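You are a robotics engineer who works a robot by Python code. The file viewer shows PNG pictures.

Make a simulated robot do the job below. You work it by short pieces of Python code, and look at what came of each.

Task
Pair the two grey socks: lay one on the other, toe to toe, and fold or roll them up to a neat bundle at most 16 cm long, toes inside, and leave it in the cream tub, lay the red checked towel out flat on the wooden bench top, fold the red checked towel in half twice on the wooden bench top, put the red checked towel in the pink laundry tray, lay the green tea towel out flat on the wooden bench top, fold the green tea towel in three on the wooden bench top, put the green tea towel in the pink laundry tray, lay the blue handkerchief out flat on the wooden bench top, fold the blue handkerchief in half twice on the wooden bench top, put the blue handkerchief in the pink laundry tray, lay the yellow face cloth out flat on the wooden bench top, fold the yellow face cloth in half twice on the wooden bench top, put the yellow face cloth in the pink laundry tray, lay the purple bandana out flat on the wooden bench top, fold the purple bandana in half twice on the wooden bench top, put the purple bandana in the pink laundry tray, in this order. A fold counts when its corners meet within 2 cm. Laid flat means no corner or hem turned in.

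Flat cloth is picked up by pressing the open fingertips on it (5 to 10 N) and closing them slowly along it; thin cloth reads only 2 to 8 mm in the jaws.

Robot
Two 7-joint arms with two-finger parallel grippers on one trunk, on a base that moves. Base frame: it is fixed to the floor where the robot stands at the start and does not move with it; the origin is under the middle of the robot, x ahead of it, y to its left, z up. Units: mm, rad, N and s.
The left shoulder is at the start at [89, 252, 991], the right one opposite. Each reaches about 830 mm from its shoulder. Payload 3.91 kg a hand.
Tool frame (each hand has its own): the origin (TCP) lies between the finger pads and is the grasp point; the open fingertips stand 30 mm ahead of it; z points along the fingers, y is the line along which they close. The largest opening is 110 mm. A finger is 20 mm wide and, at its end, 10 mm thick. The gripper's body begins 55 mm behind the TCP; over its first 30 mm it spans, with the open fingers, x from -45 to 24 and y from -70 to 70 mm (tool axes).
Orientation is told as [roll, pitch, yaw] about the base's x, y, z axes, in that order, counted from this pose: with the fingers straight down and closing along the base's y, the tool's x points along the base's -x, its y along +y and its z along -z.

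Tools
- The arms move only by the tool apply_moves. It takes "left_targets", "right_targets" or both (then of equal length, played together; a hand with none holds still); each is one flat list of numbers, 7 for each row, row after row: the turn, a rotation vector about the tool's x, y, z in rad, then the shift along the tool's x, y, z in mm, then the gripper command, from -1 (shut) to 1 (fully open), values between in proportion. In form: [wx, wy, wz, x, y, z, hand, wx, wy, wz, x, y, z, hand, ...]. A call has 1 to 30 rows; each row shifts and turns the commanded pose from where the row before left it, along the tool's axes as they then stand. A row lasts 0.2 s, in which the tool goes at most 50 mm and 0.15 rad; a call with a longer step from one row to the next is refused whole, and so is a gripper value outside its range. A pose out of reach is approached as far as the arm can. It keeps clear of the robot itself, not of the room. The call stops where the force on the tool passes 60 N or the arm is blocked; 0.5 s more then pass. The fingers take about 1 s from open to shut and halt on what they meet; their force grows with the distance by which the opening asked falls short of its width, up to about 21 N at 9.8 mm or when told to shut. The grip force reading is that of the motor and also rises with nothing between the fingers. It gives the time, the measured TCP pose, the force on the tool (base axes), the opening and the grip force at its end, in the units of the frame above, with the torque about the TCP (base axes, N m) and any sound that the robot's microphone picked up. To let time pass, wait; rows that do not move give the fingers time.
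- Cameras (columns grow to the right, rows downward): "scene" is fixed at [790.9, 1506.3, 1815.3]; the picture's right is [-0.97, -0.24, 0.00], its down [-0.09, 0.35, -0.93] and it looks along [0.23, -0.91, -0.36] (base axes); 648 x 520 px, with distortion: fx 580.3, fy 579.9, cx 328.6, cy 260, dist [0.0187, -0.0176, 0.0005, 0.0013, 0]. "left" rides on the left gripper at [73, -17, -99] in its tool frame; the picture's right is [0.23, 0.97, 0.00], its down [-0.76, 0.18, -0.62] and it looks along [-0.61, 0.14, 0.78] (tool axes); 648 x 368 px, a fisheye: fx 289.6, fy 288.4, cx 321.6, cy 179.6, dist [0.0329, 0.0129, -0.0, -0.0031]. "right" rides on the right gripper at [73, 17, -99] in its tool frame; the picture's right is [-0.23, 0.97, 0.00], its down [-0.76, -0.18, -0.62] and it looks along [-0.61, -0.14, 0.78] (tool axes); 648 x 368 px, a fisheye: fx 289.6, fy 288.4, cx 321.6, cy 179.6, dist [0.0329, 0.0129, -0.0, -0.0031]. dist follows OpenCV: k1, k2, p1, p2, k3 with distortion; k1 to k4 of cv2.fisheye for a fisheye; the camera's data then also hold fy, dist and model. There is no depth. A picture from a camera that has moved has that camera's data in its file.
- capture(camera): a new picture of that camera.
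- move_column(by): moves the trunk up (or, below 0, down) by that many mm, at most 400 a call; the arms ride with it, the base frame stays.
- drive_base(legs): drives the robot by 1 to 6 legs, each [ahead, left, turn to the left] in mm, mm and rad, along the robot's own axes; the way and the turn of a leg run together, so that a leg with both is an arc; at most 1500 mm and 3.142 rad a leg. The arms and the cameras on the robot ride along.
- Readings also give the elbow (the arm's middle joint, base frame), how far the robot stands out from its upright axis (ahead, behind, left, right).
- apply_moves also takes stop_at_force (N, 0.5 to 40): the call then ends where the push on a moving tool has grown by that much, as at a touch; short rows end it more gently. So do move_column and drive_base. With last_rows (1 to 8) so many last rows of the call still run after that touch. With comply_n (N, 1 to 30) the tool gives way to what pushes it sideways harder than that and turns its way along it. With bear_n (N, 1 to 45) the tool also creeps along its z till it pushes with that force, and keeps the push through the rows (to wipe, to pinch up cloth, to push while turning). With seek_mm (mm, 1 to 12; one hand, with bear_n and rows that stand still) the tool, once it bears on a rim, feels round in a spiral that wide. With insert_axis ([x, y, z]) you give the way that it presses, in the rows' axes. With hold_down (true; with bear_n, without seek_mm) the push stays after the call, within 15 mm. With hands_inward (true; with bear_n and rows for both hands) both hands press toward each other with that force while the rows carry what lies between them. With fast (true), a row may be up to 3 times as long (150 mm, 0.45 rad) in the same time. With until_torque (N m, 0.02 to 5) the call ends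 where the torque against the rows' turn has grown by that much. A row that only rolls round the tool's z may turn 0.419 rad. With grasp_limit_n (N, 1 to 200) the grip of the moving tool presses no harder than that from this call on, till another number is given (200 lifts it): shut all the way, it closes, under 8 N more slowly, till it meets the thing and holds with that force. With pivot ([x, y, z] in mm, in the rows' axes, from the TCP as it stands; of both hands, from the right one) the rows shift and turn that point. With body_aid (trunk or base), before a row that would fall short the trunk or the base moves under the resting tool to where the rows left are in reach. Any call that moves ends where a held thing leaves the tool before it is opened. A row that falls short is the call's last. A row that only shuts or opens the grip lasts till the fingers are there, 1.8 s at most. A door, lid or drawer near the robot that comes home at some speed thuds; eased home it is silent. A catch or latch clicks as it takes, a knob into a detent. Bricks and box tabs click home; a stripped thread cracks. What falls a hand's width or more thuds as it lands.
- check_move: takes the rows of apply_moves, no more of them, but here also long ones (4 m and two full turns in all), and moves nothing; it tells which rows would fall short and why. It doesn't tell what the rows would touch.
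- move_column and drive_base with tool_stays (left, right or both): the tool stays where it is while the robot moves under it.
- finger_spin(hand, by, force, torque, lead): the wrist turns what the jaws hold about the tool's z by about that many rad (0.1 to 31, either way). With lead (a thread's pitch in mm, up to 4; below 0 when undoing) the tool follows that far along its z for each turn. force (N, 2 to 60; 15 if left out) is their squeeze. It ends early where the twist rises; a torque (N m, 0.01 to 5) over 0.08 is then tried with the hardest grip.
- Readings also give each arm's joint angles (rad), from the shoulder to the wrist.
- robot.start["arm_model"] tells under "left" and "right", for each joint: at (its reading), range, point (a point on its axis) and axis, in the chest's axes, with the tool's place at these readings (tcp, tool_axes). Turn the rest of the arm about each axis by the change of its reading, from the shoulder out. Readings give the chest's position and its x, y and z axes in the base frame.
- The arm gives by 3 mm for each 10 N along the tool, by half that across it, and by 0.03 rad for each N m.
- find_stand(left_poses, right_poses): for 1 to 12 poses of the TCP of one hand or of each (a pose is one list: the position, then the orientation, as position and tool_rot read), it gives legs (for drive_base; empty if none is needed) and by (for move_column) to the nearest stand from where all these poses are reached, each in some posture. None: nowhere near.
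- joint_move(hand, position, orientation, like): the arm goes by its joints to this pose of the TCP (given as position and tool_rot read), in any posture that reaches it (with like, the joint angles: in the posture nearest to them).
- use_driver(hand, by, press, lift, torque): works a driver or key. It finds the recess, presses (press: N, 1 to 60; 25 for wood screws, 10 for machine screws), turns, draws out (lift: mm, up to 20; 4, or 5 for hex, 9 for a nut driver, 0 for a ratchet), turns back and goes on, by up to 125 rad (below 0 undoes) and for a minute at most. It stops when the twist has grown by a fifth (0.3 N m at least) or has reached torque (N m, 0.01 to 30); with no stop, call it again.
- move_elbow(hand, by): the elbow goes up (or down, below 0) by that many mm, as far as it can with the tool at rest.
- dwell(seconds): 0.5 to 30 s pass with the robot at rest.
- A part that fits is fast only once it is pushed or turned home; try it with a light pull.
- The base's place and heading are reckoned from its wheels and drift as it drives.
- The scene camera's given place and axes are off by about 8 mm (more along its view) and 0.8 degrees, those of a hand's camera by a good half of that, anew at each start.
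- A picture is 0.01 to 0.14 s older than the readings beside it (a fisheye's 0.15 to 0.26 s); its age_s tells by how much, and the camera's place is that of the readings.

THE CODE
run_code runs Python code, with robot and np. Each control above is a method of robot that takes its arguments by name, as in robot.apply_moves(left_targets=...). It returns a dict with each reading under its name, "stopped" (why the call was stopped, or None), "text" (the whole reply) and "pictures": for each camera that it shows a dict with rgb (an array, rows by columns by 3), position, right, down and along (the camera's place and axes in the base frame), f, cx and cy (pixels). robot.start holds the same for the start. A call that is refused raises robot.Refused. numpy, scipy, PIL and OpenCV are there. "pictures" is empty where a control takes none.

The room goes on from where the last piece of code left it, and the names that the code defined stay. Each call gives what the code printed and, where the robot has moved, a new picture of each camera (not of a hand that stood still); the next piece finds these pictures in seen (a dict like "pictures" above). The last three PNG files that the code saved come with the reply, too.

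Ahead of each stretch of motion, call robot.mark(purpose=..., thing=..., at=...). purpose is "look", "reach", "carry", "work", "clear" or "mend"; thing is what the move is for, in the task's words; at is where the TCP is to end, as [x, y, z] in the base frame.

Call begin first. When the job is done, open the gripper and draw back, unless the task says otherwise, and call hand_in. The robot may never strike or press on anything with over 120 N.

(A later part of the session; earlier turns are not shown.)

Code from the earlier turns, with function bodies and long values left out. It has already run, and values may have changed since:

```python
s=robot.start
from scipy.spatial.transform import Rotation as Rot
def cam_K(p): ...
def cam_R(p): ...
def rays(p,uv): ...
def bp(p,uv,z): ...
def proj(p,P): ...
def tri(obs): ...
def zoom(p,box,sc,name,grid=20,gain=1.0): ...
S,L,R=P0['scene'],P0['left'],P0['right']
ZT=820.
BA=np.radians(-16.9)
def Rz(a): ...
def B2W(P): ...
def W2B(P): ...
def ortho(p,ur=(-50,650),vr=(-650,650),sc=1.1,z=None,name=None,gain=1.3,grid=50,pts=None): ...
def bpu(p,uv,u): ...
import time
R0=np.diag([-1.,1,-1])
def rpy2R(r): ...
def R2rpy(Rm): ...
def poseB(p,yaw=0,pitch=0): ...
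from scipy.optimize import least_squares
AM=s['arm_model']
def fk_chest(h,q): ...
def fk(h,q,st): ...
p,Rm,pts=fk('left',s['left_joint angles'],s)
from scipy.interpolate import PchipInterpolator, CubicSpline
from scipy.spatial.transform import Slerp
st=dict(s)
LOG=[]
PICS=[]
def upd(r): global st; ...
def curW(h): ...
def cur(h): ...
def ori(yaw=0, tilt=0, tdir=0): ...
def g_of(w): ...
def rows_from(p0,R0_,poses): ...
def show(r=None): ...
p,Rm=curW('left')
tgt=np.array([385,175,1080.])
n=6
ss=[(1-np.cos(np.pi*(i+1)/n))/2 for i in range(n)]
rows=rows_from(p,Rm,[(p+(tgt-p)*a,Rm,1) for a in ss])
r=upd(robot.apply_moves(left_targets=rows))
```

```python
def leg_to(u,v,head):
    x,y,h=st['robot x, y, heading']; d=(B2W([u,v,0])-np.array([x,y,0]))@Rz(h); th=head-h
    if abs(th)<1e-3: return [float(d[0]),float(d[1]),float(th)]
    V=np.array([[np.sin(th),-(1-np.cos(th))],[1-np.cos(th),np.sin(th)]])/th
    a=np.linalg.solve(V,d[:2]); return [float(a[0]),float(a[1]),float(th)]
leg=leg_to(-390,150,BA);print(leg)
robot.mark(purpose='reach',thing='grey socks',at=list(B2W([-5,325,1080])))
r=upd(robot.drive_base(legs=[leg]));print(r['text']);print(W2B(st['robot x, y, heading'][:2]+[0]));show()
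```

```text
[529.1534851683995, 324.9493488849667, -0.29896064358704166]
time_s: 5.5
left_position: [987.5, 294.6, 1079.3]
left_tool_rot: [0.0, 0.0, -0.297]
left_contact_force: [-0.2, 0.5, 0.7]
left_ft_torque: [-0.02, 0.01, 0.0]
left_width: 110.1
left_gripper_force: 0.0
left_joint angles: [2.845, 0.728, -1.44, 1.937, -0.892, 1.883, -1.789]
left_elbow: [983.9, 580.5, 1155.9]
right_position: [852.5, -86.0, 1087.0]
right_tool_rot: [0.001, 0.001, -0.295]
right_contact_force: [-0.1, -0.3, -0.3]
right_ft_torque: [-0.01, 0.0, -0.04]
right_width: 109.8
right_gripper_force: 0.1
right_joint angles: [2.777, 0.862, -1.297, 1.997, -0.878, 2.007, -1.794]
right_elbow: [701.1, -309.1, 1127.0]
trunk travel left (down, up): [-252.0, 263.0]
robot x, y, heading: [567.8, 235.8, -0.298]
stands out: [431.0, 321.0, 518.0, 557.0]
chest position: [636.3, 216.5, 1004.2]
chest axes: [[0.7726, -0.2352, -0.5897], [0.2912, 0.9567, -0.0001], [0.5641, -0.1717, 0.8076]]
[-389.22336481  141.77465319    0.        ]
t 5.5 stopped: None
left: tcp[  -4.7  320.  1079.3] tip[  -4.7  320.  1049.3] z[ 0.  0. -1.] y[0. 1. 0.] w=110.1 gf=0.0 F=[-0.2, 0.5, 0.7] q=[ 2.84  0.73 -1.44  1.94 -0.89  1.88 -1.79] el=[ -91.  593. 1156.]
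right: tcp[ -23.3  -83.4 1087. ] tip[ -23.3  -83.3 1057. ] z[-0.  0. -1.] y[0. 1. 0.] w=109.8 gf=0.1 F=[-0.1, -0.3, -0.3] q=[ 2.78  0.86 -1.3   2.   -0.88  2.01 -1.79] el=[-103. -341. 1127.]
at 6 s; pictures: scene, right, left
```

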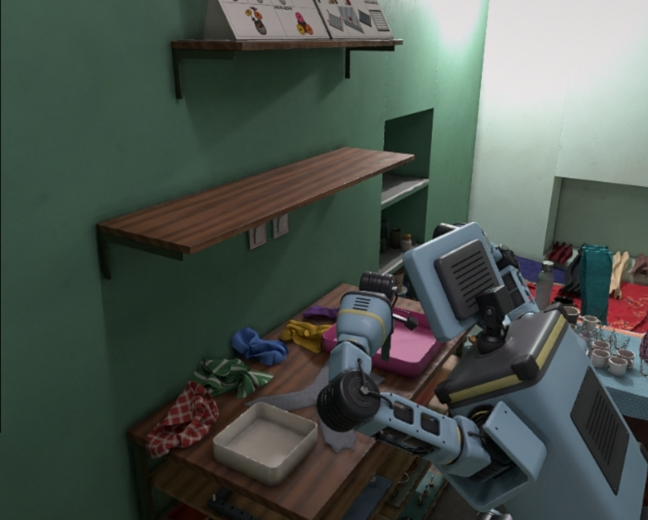

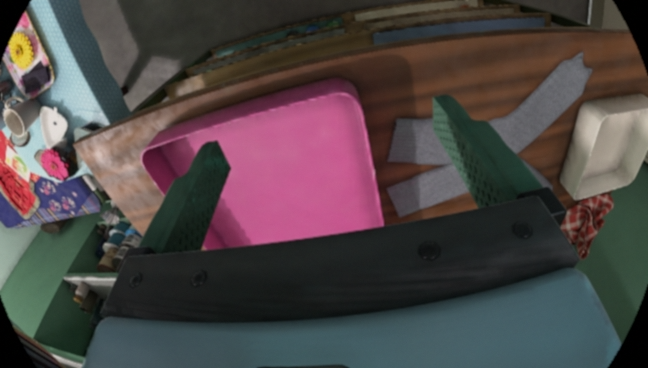

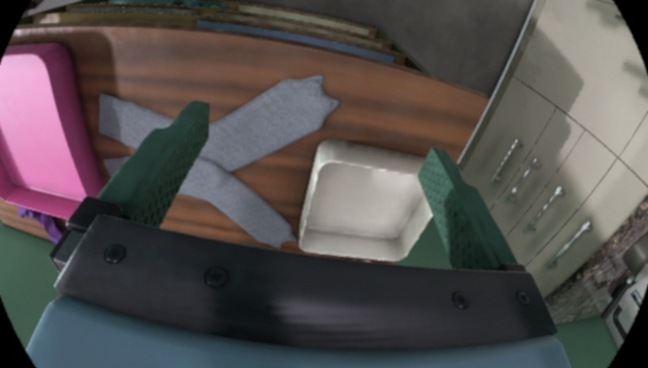

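```python
P1=dict(seen); PICS.append((P1,dict(st)))
ortho(P1['left'],ur=(-150,550),name='a.png');ortho(P1['right'],ur=(-150,550),name='b.png');
```

```text
at 6 s; pictures: a.png, b.png
```

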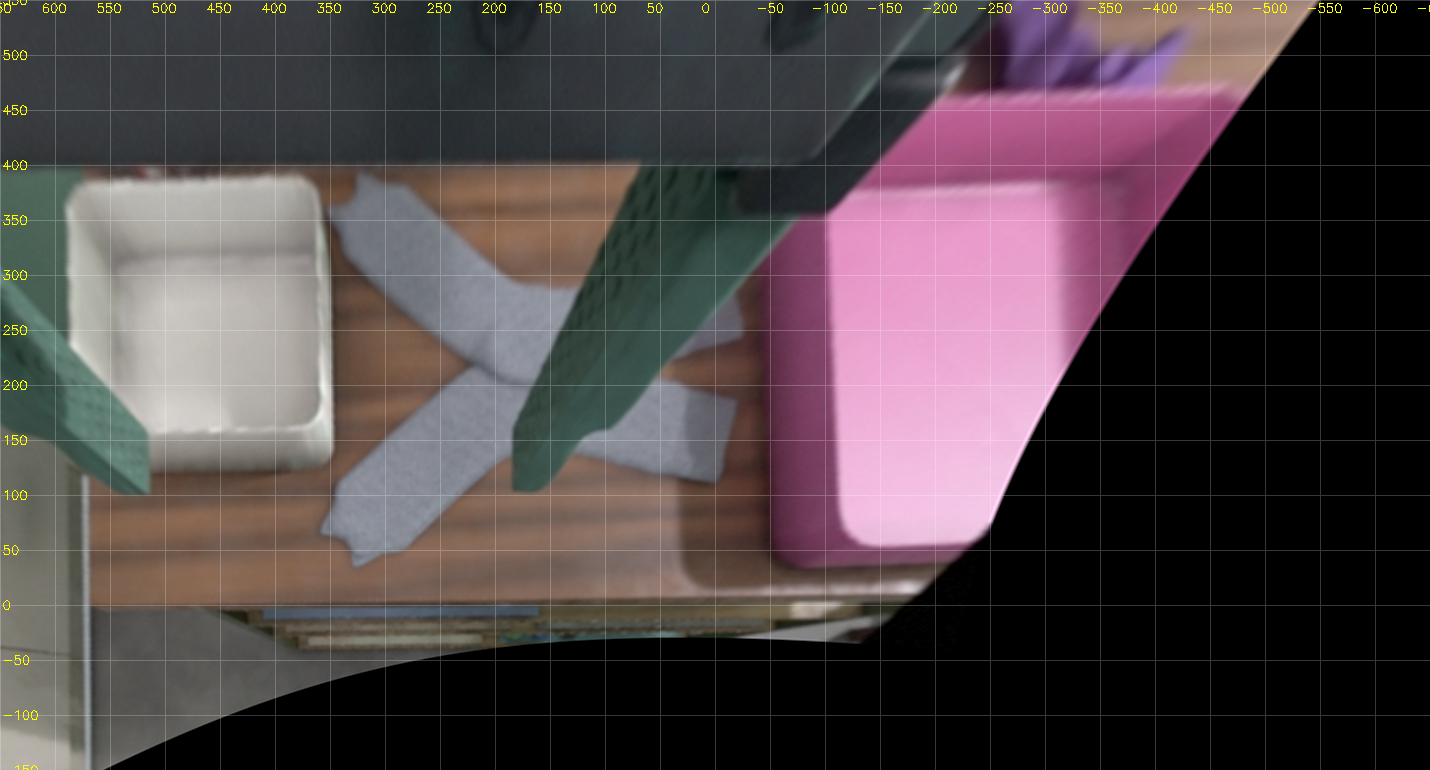

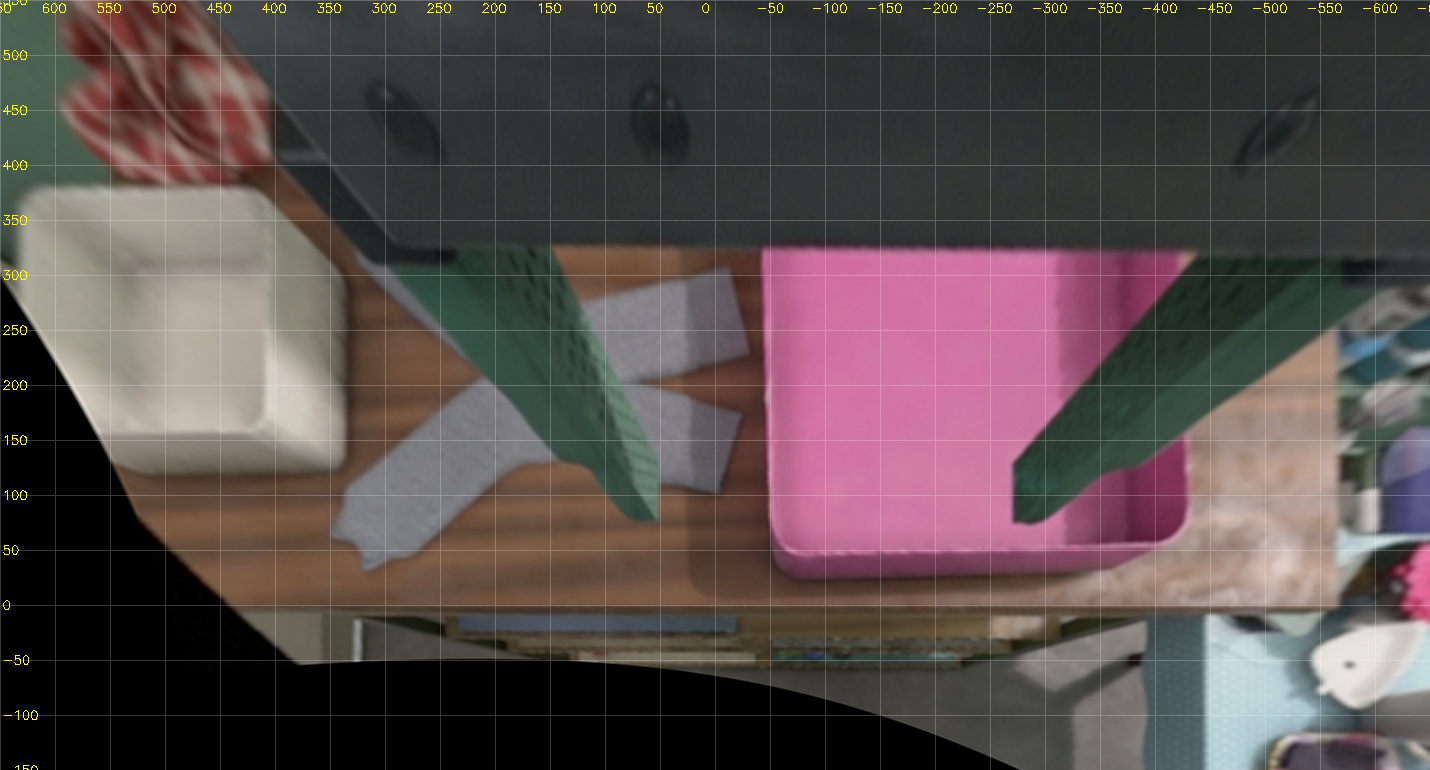

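```python
robot.mark(purpose='reach',thing='grey socks',at=list(B2W([107,325,1080])))
r=upd(robot.drive_base(legs=[[112,5,0]]));print(r['text']);print(W2B(st['robot x, y, heading'][:2]+[0]));show()
```

```text
time_s: 7.1
left_position: [1095.4, 268.2, 1078.6]
left_tool_rot: [0.0, 0.0, -0.292]
left_contact_force: [0.4, -0.5, -0.3]
left_ft_torque: [-0.03, 0.01, 0.0]
left_width: 110.1
left_gripper_force: 0.2
left_joint angles: [2.847, 0.728, -1.44, 1.937, -0.892, 1.883, -1.787]
left_elbow: [1092.1, 553.8, 1155.7]
right_position: [963.4, -113.2, 1086.2]
right_tool_rot: [0.0, 0.001, -0.291]
right_contact_force: [-0.2, -0.5, -0.1]
right_ft_torque: [0.03, -0.01, 0.01]
right_width: 109.8
right_gripper_force: 0.1
right_joint angles: [2.777, 0.862, -1.299, 1.997, -0.878, 2.007, -1.794]
right_elbow: [809.3, -338.8, 1130.8]
trunk travel left (down, up): [-252.0, 263.0]
robot x, y, heading: [682.3, 211.4, -0.291]
stands out: [432.0, 321.0, 518.0, 557.0]
chest position: [747.8, 188.6, 1004.6]
chest axes: [[0.7733, -0.2319, -0.5901], [0.2872, 0.9579, 0.0], [0.5652, -0.1694, 0.8073]]
[-272.57507591  151.71380291    0.        ]
t 7.1 stopped: None
left: tcp[ 106.2  326.1 1078.6] tip[ 106.2  326.1 1048.6] z[ 0.  0. -1.] y[-0.  1.  0.] w=110.1 gf=0.2 F=[0.4, -0.5, -0.3] q=[ 2.85  0.73 -1.44  1.94 -0.89  1.88 -1.79] el=[  20.  598. 1156.]
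right: tcp[  90.7  -77.2 1086.2] tip[  90.7  -77.2 1056.2] z[-0. -0. -1.] y[-0.  1.  0.] w=109.8 gf=0.1 F=[-0.2, -0.5, -0.1] q=[ 2.78  0.86 -1.3   2.   -0.88  2.01 -1.79] el=[   9. -338. 1131.]
at 7 s; pictures: scene, right, left
```

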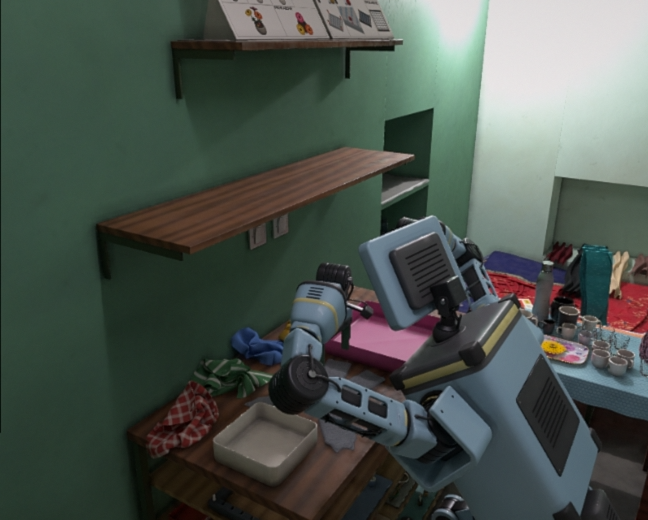

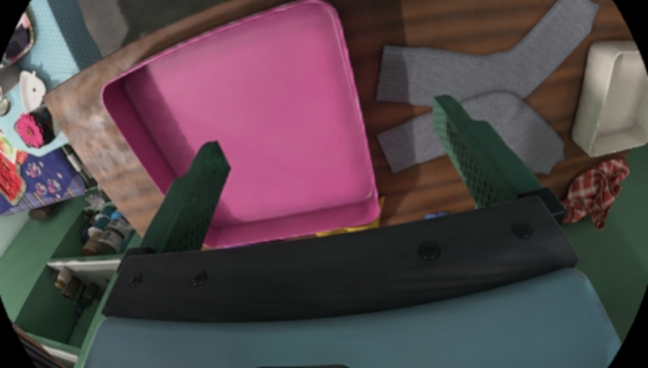

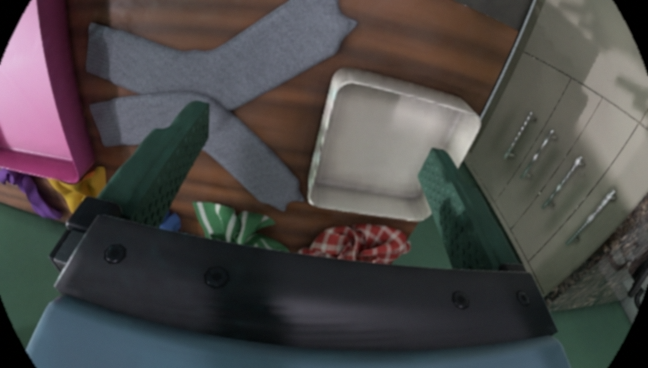

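```python
P2=dict(seen); PICS.append((P2,dict(st)))
zoom(P2['left'],(40,0,460,260),3.6,'a.png',gain=1.2);zoom(P2['right'],(330,0,648,240),4.5,'b.png',gain=1.2)
ortho(P2['left'],z=813,ur=(-50,650),name='c.png');
```

```text
at 7 s; pictures: a.png, b.png, c.png
```

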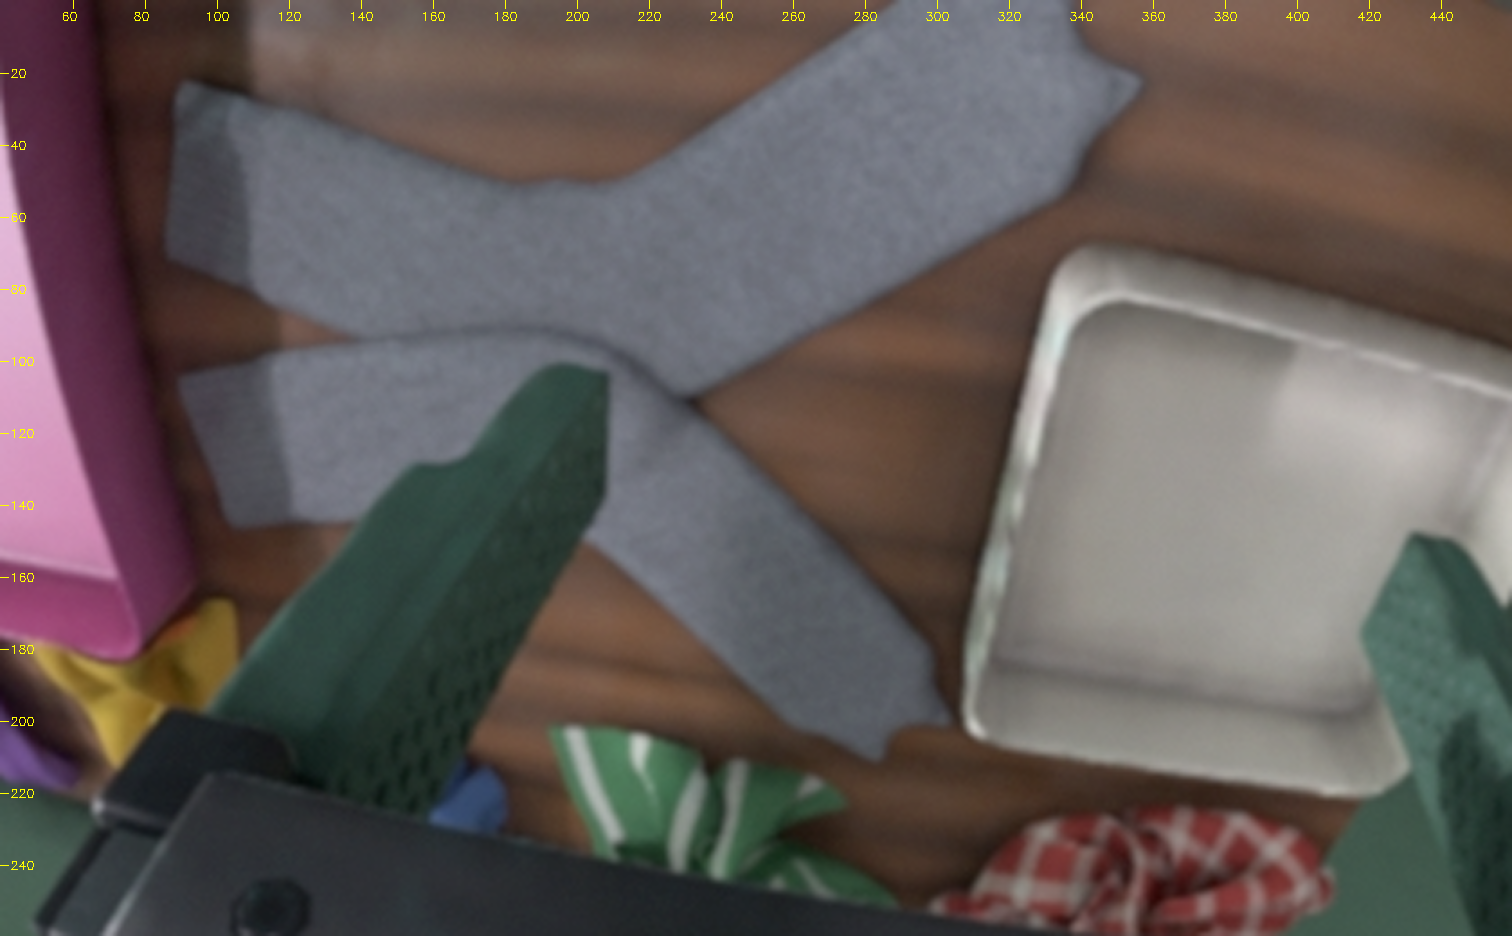

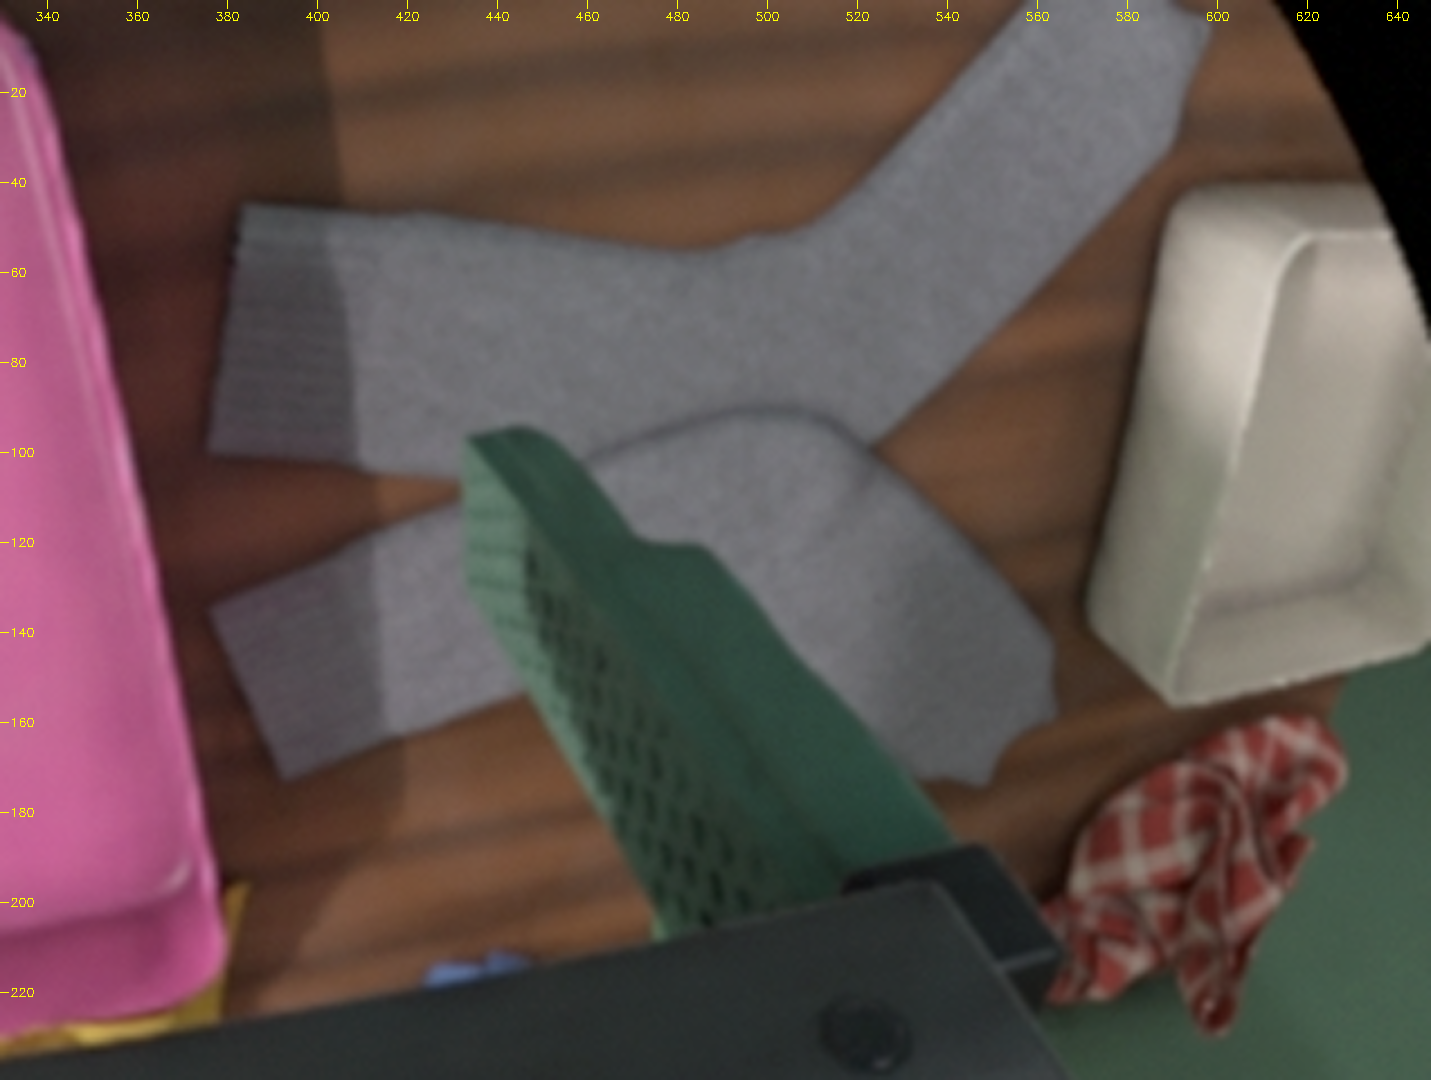

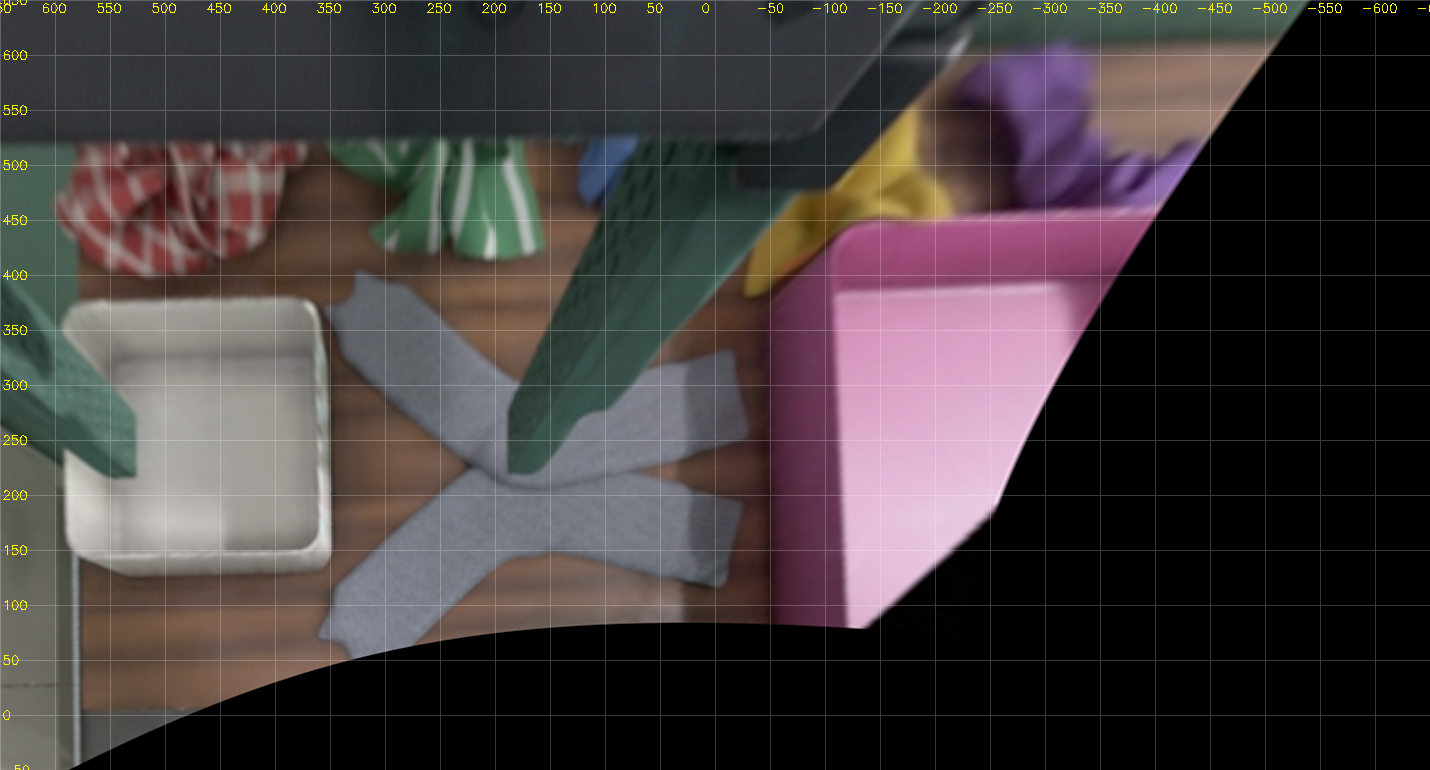

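```python
L2,R2=P2['left'],P2['right']
OB={'Bc_near':((90,22),(383.5,44.5),(384.5,378.3)),'Bc_far':((85.5,71.5),(375.5,100),(366,369.5)),'Ac_near':((88.5,104.5),(376,134.5),(352.5,362)),'Ac_far':((105.5,147),(393,173),(328.5,358)),
'At_far':((284,211.5),(548.5,174.5),(244.5,404)),'At_near':((303.5,201),(564.5,158.5),None),'Bt_far':((357,22.5),(598.5,5),(336.5,452)),'cross':((231,110.5),(523,98),(316,404.5))}
for k,(a,b,c) in OB.items():
    X,e=tri([(L2,a),(R2,b)]);print(k,W2B(X).round(1),e,'L',W2B(bp(L2,a,815)[0]).round()[:2],'R',W2B(bp(R2,b,815)[0]).round()[:2],'S',W2B(bp(S,c,815)[0]).round()[:2] if c else None)
for h in('left','right'):
    p,Rm=curW(h)
    print(h,proj(P2[h],[p+Rm@np.array([x,y,30]) for y in(-55,55) for x in(10,-10)]).round(1))
zoom(L2,(150,80,480,220),4.5,'a.png',gain=1.3,grid=10);zoom(R2,(170,80,500,220),4.5,'b.png',gain=1.3,grid=10)
```

```text
Bc_near [111.7  -1.4 817.2] [np.float64(4.0), np.float64(4.0)] L [116.  -4.] R [108.  -1.] S [116. -16.]
Bc_far [189.2 -22.3 813.9] [np.float64(4.6), np.float64(4.6)] L [194. -23.] R [184. -23.] S [189. -31.]
Ac_near [247.1 -28.4 812. ] [np.float64(5.5), np.float64(5.5)] L [252. -28.] R [239. -29.] S [249. -50.]
Ac_far [326.9  -8.5 812.2] [np.float64(6.1), np.float64(6.1)] L [332.  -9.] R [317.  -9.] S [330. -31.]
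At_far [409.4 327.4 803.1] [np.float64(4.0), np.float64(4.0)] L [403. 327.] R [392. 313.] S [406. 319.]
At_near [372.4 356.7 805.8] [np.float64(4.2), np.float64(4.2)] L [370. 356.] R [358. 344.] S None
Bt_far [ 71.6 362.1 807.2] [np.float64(1.0), np.float64(1.0)] L [ 72. 361.] R [ 70. 353.] S [ 70. 362.]
cross [224.8 221.3 806.6] [np.float64(3.9), np.float64(3.9)] L [225. 223.] R [216. 214.] S [226. 214.]
left [[218.6  96.8]
 [217.1 131.1]
 [425.9 140. ]
 [411.7 168.8]]
right [[218.7 144.7]
 [232.9 173.2]
 [426.1 101.9]
 [427.4 135.9]]
at 7 s; pictures: a.png, b.png
```

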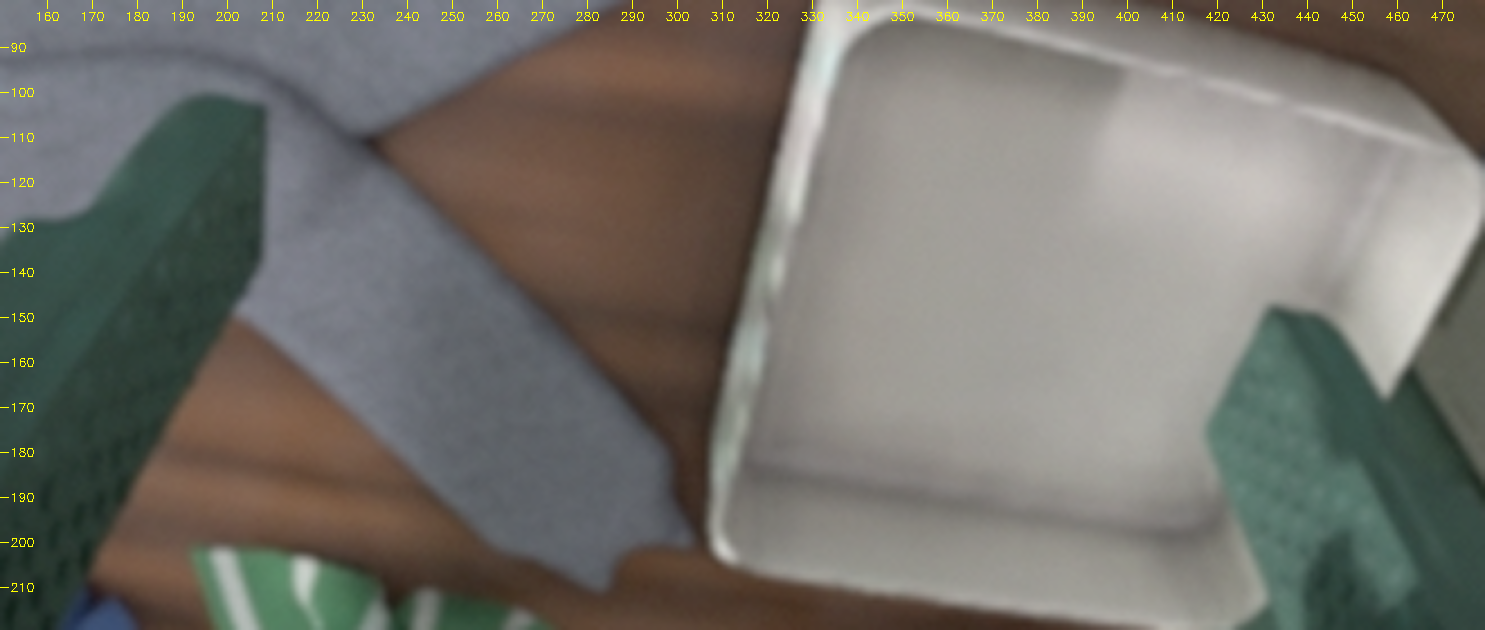

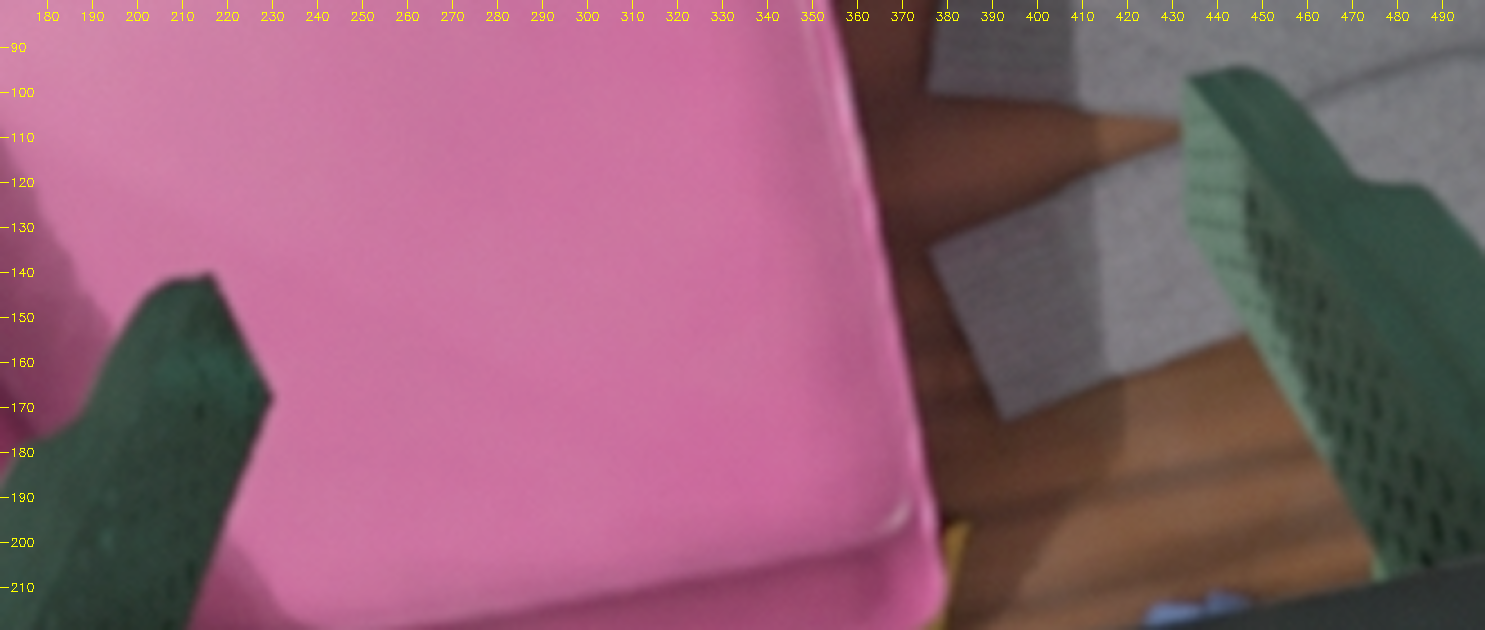

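```python
CORR={c:np.zeros(6) for c in('left','right','scene')}
def cc(p,cam,x=None):
    x=CORR[cam] if x is None else x
    Rm=cam_R(p); U,_,Vt=np.linalg.svd(Rm); Rm=U@Vt
    q=dict(p); q['position']=np.array(p['position'])+x[:3]@Rm
    Rn=Rot.from_rotvec(x[3:]).as_matrix().T@Rm
    q['right'],q['down'],q['along']=Rn; return q
# observations: (pic,cam,pointname,uv,sigma)
OBS=[];ONB={}   # ONB: point -> height above bench top
for k,(a,b,c) in OB.items():
    OBS+=[(L2,'left',k,a,.7),(R2,'right',k,b,.7)]; ONB[k]=3
    if c: OBS.append((S,'scene',k,c,1.0))
OBS+=[(S,'scene','benchFR',(477.5,315.5),1),(R2,'right','benchFR',(43,100),1.5),(S,'scene','benchFL',(312,520),1.5)];ONB['benchFR']=0;ONB['benchFL']=0
OBS+=[(S,'scene','ycorner',(319,353),1.5),(L2,'left','ycorner',(104.5,166.5),1),(R2,'right','ycorner',(385,195.5),1)]
FT=[]
for h,pic,uvs in(('left',L2,[(208.5,103),(207.5,137),(432,147.5),(417.5,175.5)]),('right',R2,[(216.5,140.5),(230,167.5),(433,97),(433,130.5)])):
    p,Rm=curW(h)
    for uv,(x,y) in zip(uvs,[(1,-1),(-1,-1),(1,1),(-1,1)]): FT.append((pic,h,p,Rm,x,y,uv))
ZPRI=[815,15]
def ba(verbose=True):
    names=sorted({o[2] for o in OBS}); X0=[]
    for n in names:
        ob=[(cc(o[0],o[1]),o[3]) for o in OBS if o[2]==n]
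        X0.append(tri(ob)[0] if (len(ob)>1 and n not in ONB) else bp(ob[0][0],ob[0][1],ZT)[0])
    x0=np.r_[CORR['left'],CORR['right'],CORR['scene'],ZT,10,55,30,np.ravel(X0)]
    def res(x):
        C={'left':x[:6],'right':x[6:12],'scene':x[12:18]};X=dict(zip(names,x[22:].reshape(-1,3)));r=[];cache={}
        for pic,cam,n,uv,sg in OBS:
            if id(pic) not in cache: cache[id(pic)]=cc(pic,cam,C[cam])
            r+=list((proj(cache[id(pic)],X[n])[0]-uv)/sg)
        for pic,h,p,Rm,a,b,uv in FT: r+=list((proj(cc(pic,h,C[h]),p+Rm@np.array([a*x[19],b*x[20],x[21]]))[0]-uv)/.8)
        for n in names:
            if n in ONB: r.append((X[n][2]-x[18]-ONB[n])/1.5)
        r+=list(x[:3]/3)+list(x[3:6]/.006)+list(x[6:9]/3)+list(x[9:12]/.006)+list(x[12:15]/10)+list(x[15:18]/.012)
        r+=[(x[18]-ZPRI[0])/ZPRI[1],(x[19]-10)/1,(x[20]-55)/1.5,(x[21]-30)/1]
        return np.array(r)
    o=least_squares(res,x0,x_scale=np.r_[([1]*3+[.003]*3)*3,np.ones(len(x0)-18)],loss='soft_l1');x=o.x
    CORR['left'],CORR['right'],CORR['scene']=x[:6],x[6:12],x[12:18]
    if verbose:
        print('cost',o.cost,'n',len(o.fun),'ZT',x[18],'tip',x[19:22]);print({k:(v[:3].round(1),np.degrees(v[3:]).round(2)) for k,v in CORR.items()})
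        for n,X in zip(names,x[22:].reshape(-1,3)): print(n,W2B(X).round(1))
        print([(OBS[i][1],OBS[i][2],o.fun[2*i:2*i+2].round(1)) for i in range(len(OBS)) if np.abs(o.fun[2*i:2*i+2]).max()>2])
    return x[18]
ZT=ba()
```

```text
cost 12.590490325983266 n 106 ZT 802.3180804368601 tip [ 9.68930235 57.64948943 29.7322772 ]
{'left': (array([ 0.1, -3.9,  4.3]), array([0.01, 0.13, 0.45])), 'right': (array([-1.3,  2.2, -0.6]), array([-0.33,  0.17, -0.25])), 'scene': (array([ 6.8, -0.6,  7.1]), array([-0.47, -0.57, -0.55]))}
Ac_far [329.9  -8.6 806.1]
Ac_near [249.7 -28.7 805.3]
At_far [407.  327.6 804.2]
At_near [371.5 357.2 805.5]
Bc_far [192.1 -22.5 805.3]
Bc_near [113.8  -1.5 807. ]
Bt_far [ 71.6 364.1 805. ]
benchFL [  2.8 585.2 802.3]
benchFR [  19.7 -594.   802.1]
cross [225.2 223.2 804.6]
ycorner [379.2 -25.8 804.2]
[]
at 7 s; pictures: none, as the robot has not moved
```

```python
from scipy.spatial.transform import RotationSpline
WD={'left':110.,'right':110.}
def tip(h):
    p,Rm=cur(h); return p+30*Rm[:,2]
def plan(left=None,right=None,v=170,w=.6,ease=True,minrows=2,n=None):
    """waypoints: (tip in bench frame, R or None, width or None); both hands' lists have equal length"""
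    H={h:x for h,x in(('left',left),('right',right)) if x}
    K=len(next(iter(H.values())));D={}
    for h,wp in H.items():
        assert len(wp)==K
        P=[tip(h)];Rs=[cur(h)[1]];G=[WD[h]]
        for x in wp:
            P.append(P[-1] if x[0] is None else np.array(x[0],float));Rs.append(x[1] if len(x)>1 and x[1] is not None else Rs[-1]);G.append(x[2] if len(x)>2 and x[2] is not None else G[-1])
        D[h]=(np.array(P),Rs,np.array(G,float))
    T=[0]
    for i in range(K):
        T.append(T[-1]+max([.05]+[max(np.linalg.norm(P[i+1]-P[i])/v,Rot.from_matrix(Rs[i].T@Rs[i+1]).magnitude()/w,abs(G[i+1]-G[i])/110) for P,Rs,G in D.values()]))
    T=np.array(T); N=n or max(minrows,int(np.ceil((T[-1]+(.3 if ease else 0))/.2)))
    while True:
        tt=np.linspace(0,1,N*20+1); e=min(.45,2.0/N)
        sp=np.clip(np.minimum(tt,1-tt)/e,0.12,1) if ease else np.ones_like(tt)
        cs=np.r_[0,np.cumsum((sp[1:]+sp[:-1])/2)];ts=np.clip((cs/cs[-1]*T[-1])[20::20],0,T[-1])
        out={};ok=True;path={}
        for h,(P,Rs,G) in D.items():
            pp=PchipInterpolator(T,P)(ts);rr=Slerp(T,Rot.from_matrix(np.array(Rs)))(ts).as_matrix();gg=np.interp(ts,T,G)
            poses=[(p-30*Rm[:,2],Rm,g_of(g)) for p,Rm,g in zip(pp,rr,gg)]
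            rows=np.array(rows_from(*cur(h),poses)).reshape(-1,7)
            if np.linalg.norm(rows[:,:3],axis=1).max()>.148 or np.linalg.norm(rows[:,3:6],axis=1).max()>49: ok=False
            out[h]=rows;path[h]=(pp,rr,gg)
        if ok: break
        N+=1
    return dict(rows=out,path=path,N=N)
def flat(a): return [float(x) for x in np.ravel(a)]
def chk(pl):
    rows=pl['rows'];N=pl['N']
    if N>30:
        idx=np.unique(np.linspace(0,N-1,30).round().astype(int))
        rows={h:np.array(rows_from(*cur(h),[(p[0][i]-30*p[1][i][:,2],p[1][i],g_of(p[2][i])) for i in idx])) for h,p in pl['path'].items()}
    return robot.check_move(**{h+'_targets':flat(r) for h,r in rows.items()})['text']
def run(pl,purpose,thing,force=False,quiet=False,**kw):
    t=chk(pl)
    if t.strip()!='every row is in reach':
        print('CHECK:',t)
        if not force: raise RuntimeError('not in reach')
    h0=next(iter(pl['path']));pp,rr,gg=pl['path'][h0]
    robot.mark(purpose=purpose,thing=thing,at=flat(B2W(pp[-1]-30*rr[-1][:,2])))
    N=pl['N'];k=int(np.ceil(N/30));cuts=np.linspace(0,N,k+1).round().astype(int)
    for a,b in zip(cuts[:-1],cuts[1:]):
        r=upd(robot.apply_moves(**{h+'_targets':flat(x[a:b]) for h,x in pl['rows'].items()},**kw))
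        for h,p in pl['path'].items(): WD[h]=float(p[2][b-1])
        if r['stopped']: print('STOPPED',r['stopped']);break
    extra=[l for l in r['text'].split('\n') if not any(l.startswith(x) for x in('time_s','left_','right_','trunk','robot x','stands','chest','left joints','right joints'))]
    if extra: print(extra)
    if not quiet: print('rows',N);show()
    return r
def snap(*cams):
    o={}
    for c in cams or('left','right','scene'):
        p=robot.capture(camera=c)['pictures'][c];o[c]=p
    PICS.append((o,dict(st)));return o
ZT=803.
pl=plan(left=[((250,315,990),ori(50),70),((375,312,850),ori(90),40)],right=[((200,-20,990),ori(-50),70),((300,15,850),ori(-90),40)])
print(pl['N'],chk(pl))
def chkseq(h,wps):
    rows=rows_from(*cur(h),[(np.array(p,float)-30*Rm[:,2],Rm,0) for p,Rm in wps])
    return robot.check_move(**{h+'_targets':rows})['text']
print(chkseq('left',[((250,315,990),ori(50)),((375,312,850),ori(90)),((375,312,803),ori(90)),((225,315,975),ori(90,15)),((85,319,820),ori(90,30)),((30,319,850),ori(90,30))]))
print(chkseq('right',[((200,-20,990),ori(-50)),((300,15,850),ori(-90)),((300,15,803),ori(-90)),((225,18,900),ori(-90,15)),((160,22,820),ori(-90,30)),((100,22,850),ori(-90,30))]))
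```

```text
15 every row is in reach
left hand would fall short: row 5, 6 (row 5: joint 4 at its end (1 is at the shoulder); short by 71.0 mm and 0.087 rad; the last pose is in reach with the trunk moved by 250.0 mm; with body_aid the robot looks for a place from which the rows are in reach)
right hand would fall short: row 6 (row 6: joint 4 at its end (1 is at the shoulder); short by 50.0 mm and 0.0 rad; the last pose is in reach with the trunk moved by 150.0 mm; with body_aid the robot looks for a place from which the rows are in reach)
at 7 s; pictures: scene
```

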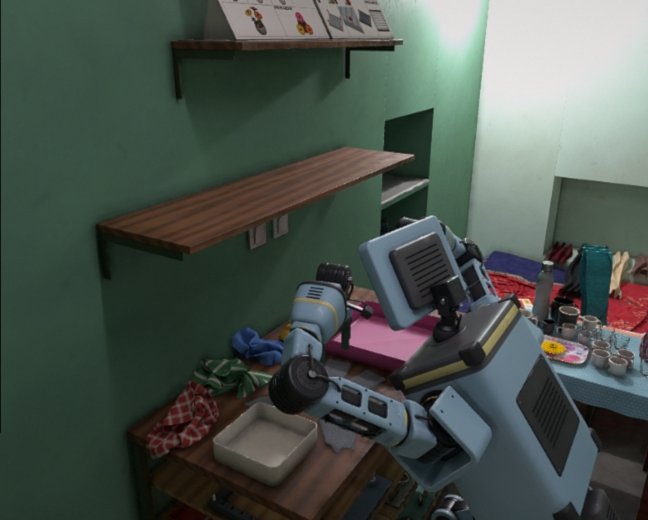

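```python
r=run(pl,'reach','grey socks')
```

```text
rows 15
t 10.8 stopped: None
left: tcp[375.3 311.9 881.8] tip[375.3 312.  851.8] z[-0.  0. -1.] y[-1. -0.  0.] w=39.8 gf=0.0 F=[-1.3, -0.1, -0.2] q=[ 2.48  0.34 -1.87  1.09 -1.24  1.53 -0.87] el=[ 123.  489. 1076.]
right: tcp[299.6  15.5 881.2] tip[299.7  15.4 851.2] z[ 0. -0. -1.] y[ 1. -0.  0.] w=40.4 gf=0.2 F=[0.6, 0.2, -0.3] q=[ 2.49  0.48 -1.77  1.51 -1.31  1.52 -0.56] el=[ 109. -230. 1077.]
at 11 s; pictures: scene, right, left
```

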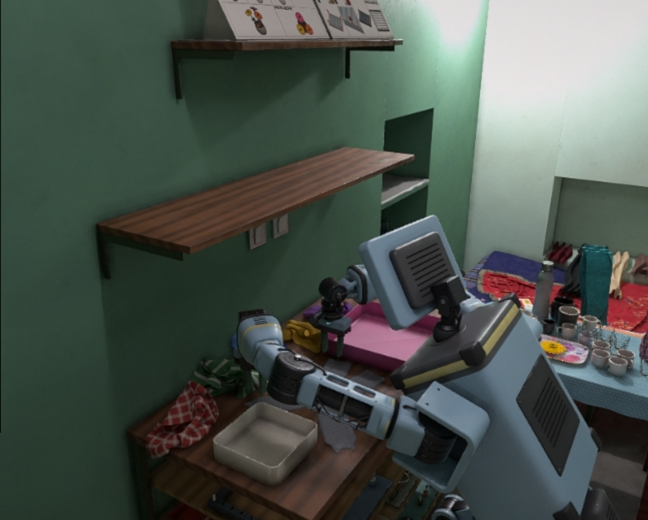

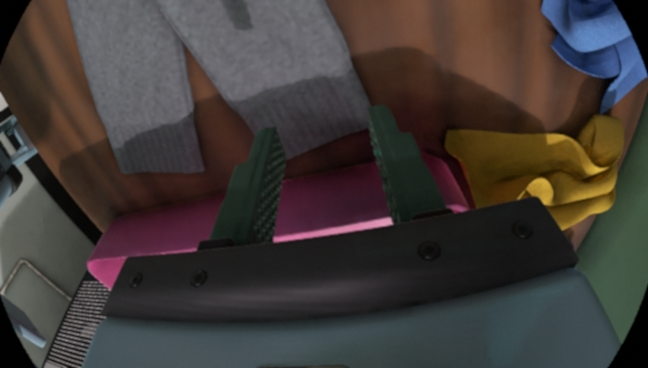

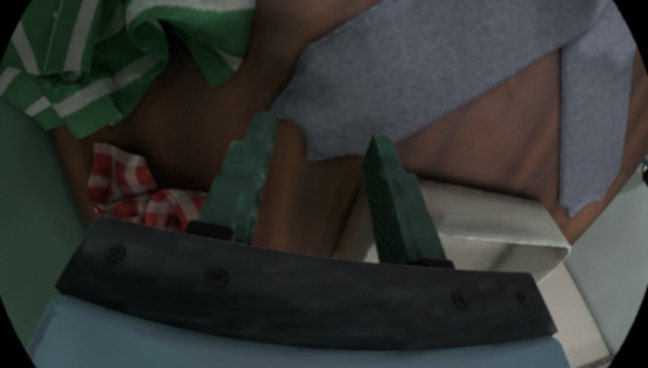

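```python
P3=dict(seen); PICS.append((P3,dict(st)))
zoom(P3['left'],(180,10,620,240),3.5,'a.png',gain=1.6,grid=10);zoom(P3['right'],(90,50,480,220),4,'b.png',gain=1.3,grid=10)
for h in('left','right'):
    p,Rm=curW(h);q=cc(P3[h],h)
    print(h,proj(q,[p+Rm@np.array([x,y,30]) for y in(-20,20) for x in(10,-10)]).round(1))
    print(proj(q,B2W([[329.9,-8.6,806],[249.7,-28.7,805],[192,-22.5,805],[113.8,-1.5,806],[407,327.6,805],[371.5,357.2,805],[71.6,364,805],[225,223,805]])).round(1))
```

```text
left [[285.1 122.7]
 [279.2 156.8]
 [366.  138.7]
 [354.4 170.4]]
[[-10000.  -10000. ]
 [-10000.  -10000. ]
 [-10000.  -10000. ]
 [-10000.  -10000. ]
 [   268.5    120.6]
 [   312.3    165.6]
 [   570.     219.9]
 [   561.3     54.2]]
right [[284.6 122.3]
 [295.2 153.9]
 [362.6 106.7]
 [368.1 140.3]]
[[   376.7    120.7]
 [   274.2    163.8]
 [   205.5    171.2]
 [   123.7    169.9]
 [-10000.  -10000. ]
 [-10000.  -10000. ]
 [-10000.  -10000. ]
 [   121.    -162.3]]
at 11 s; pictures: a.png, b.png
```

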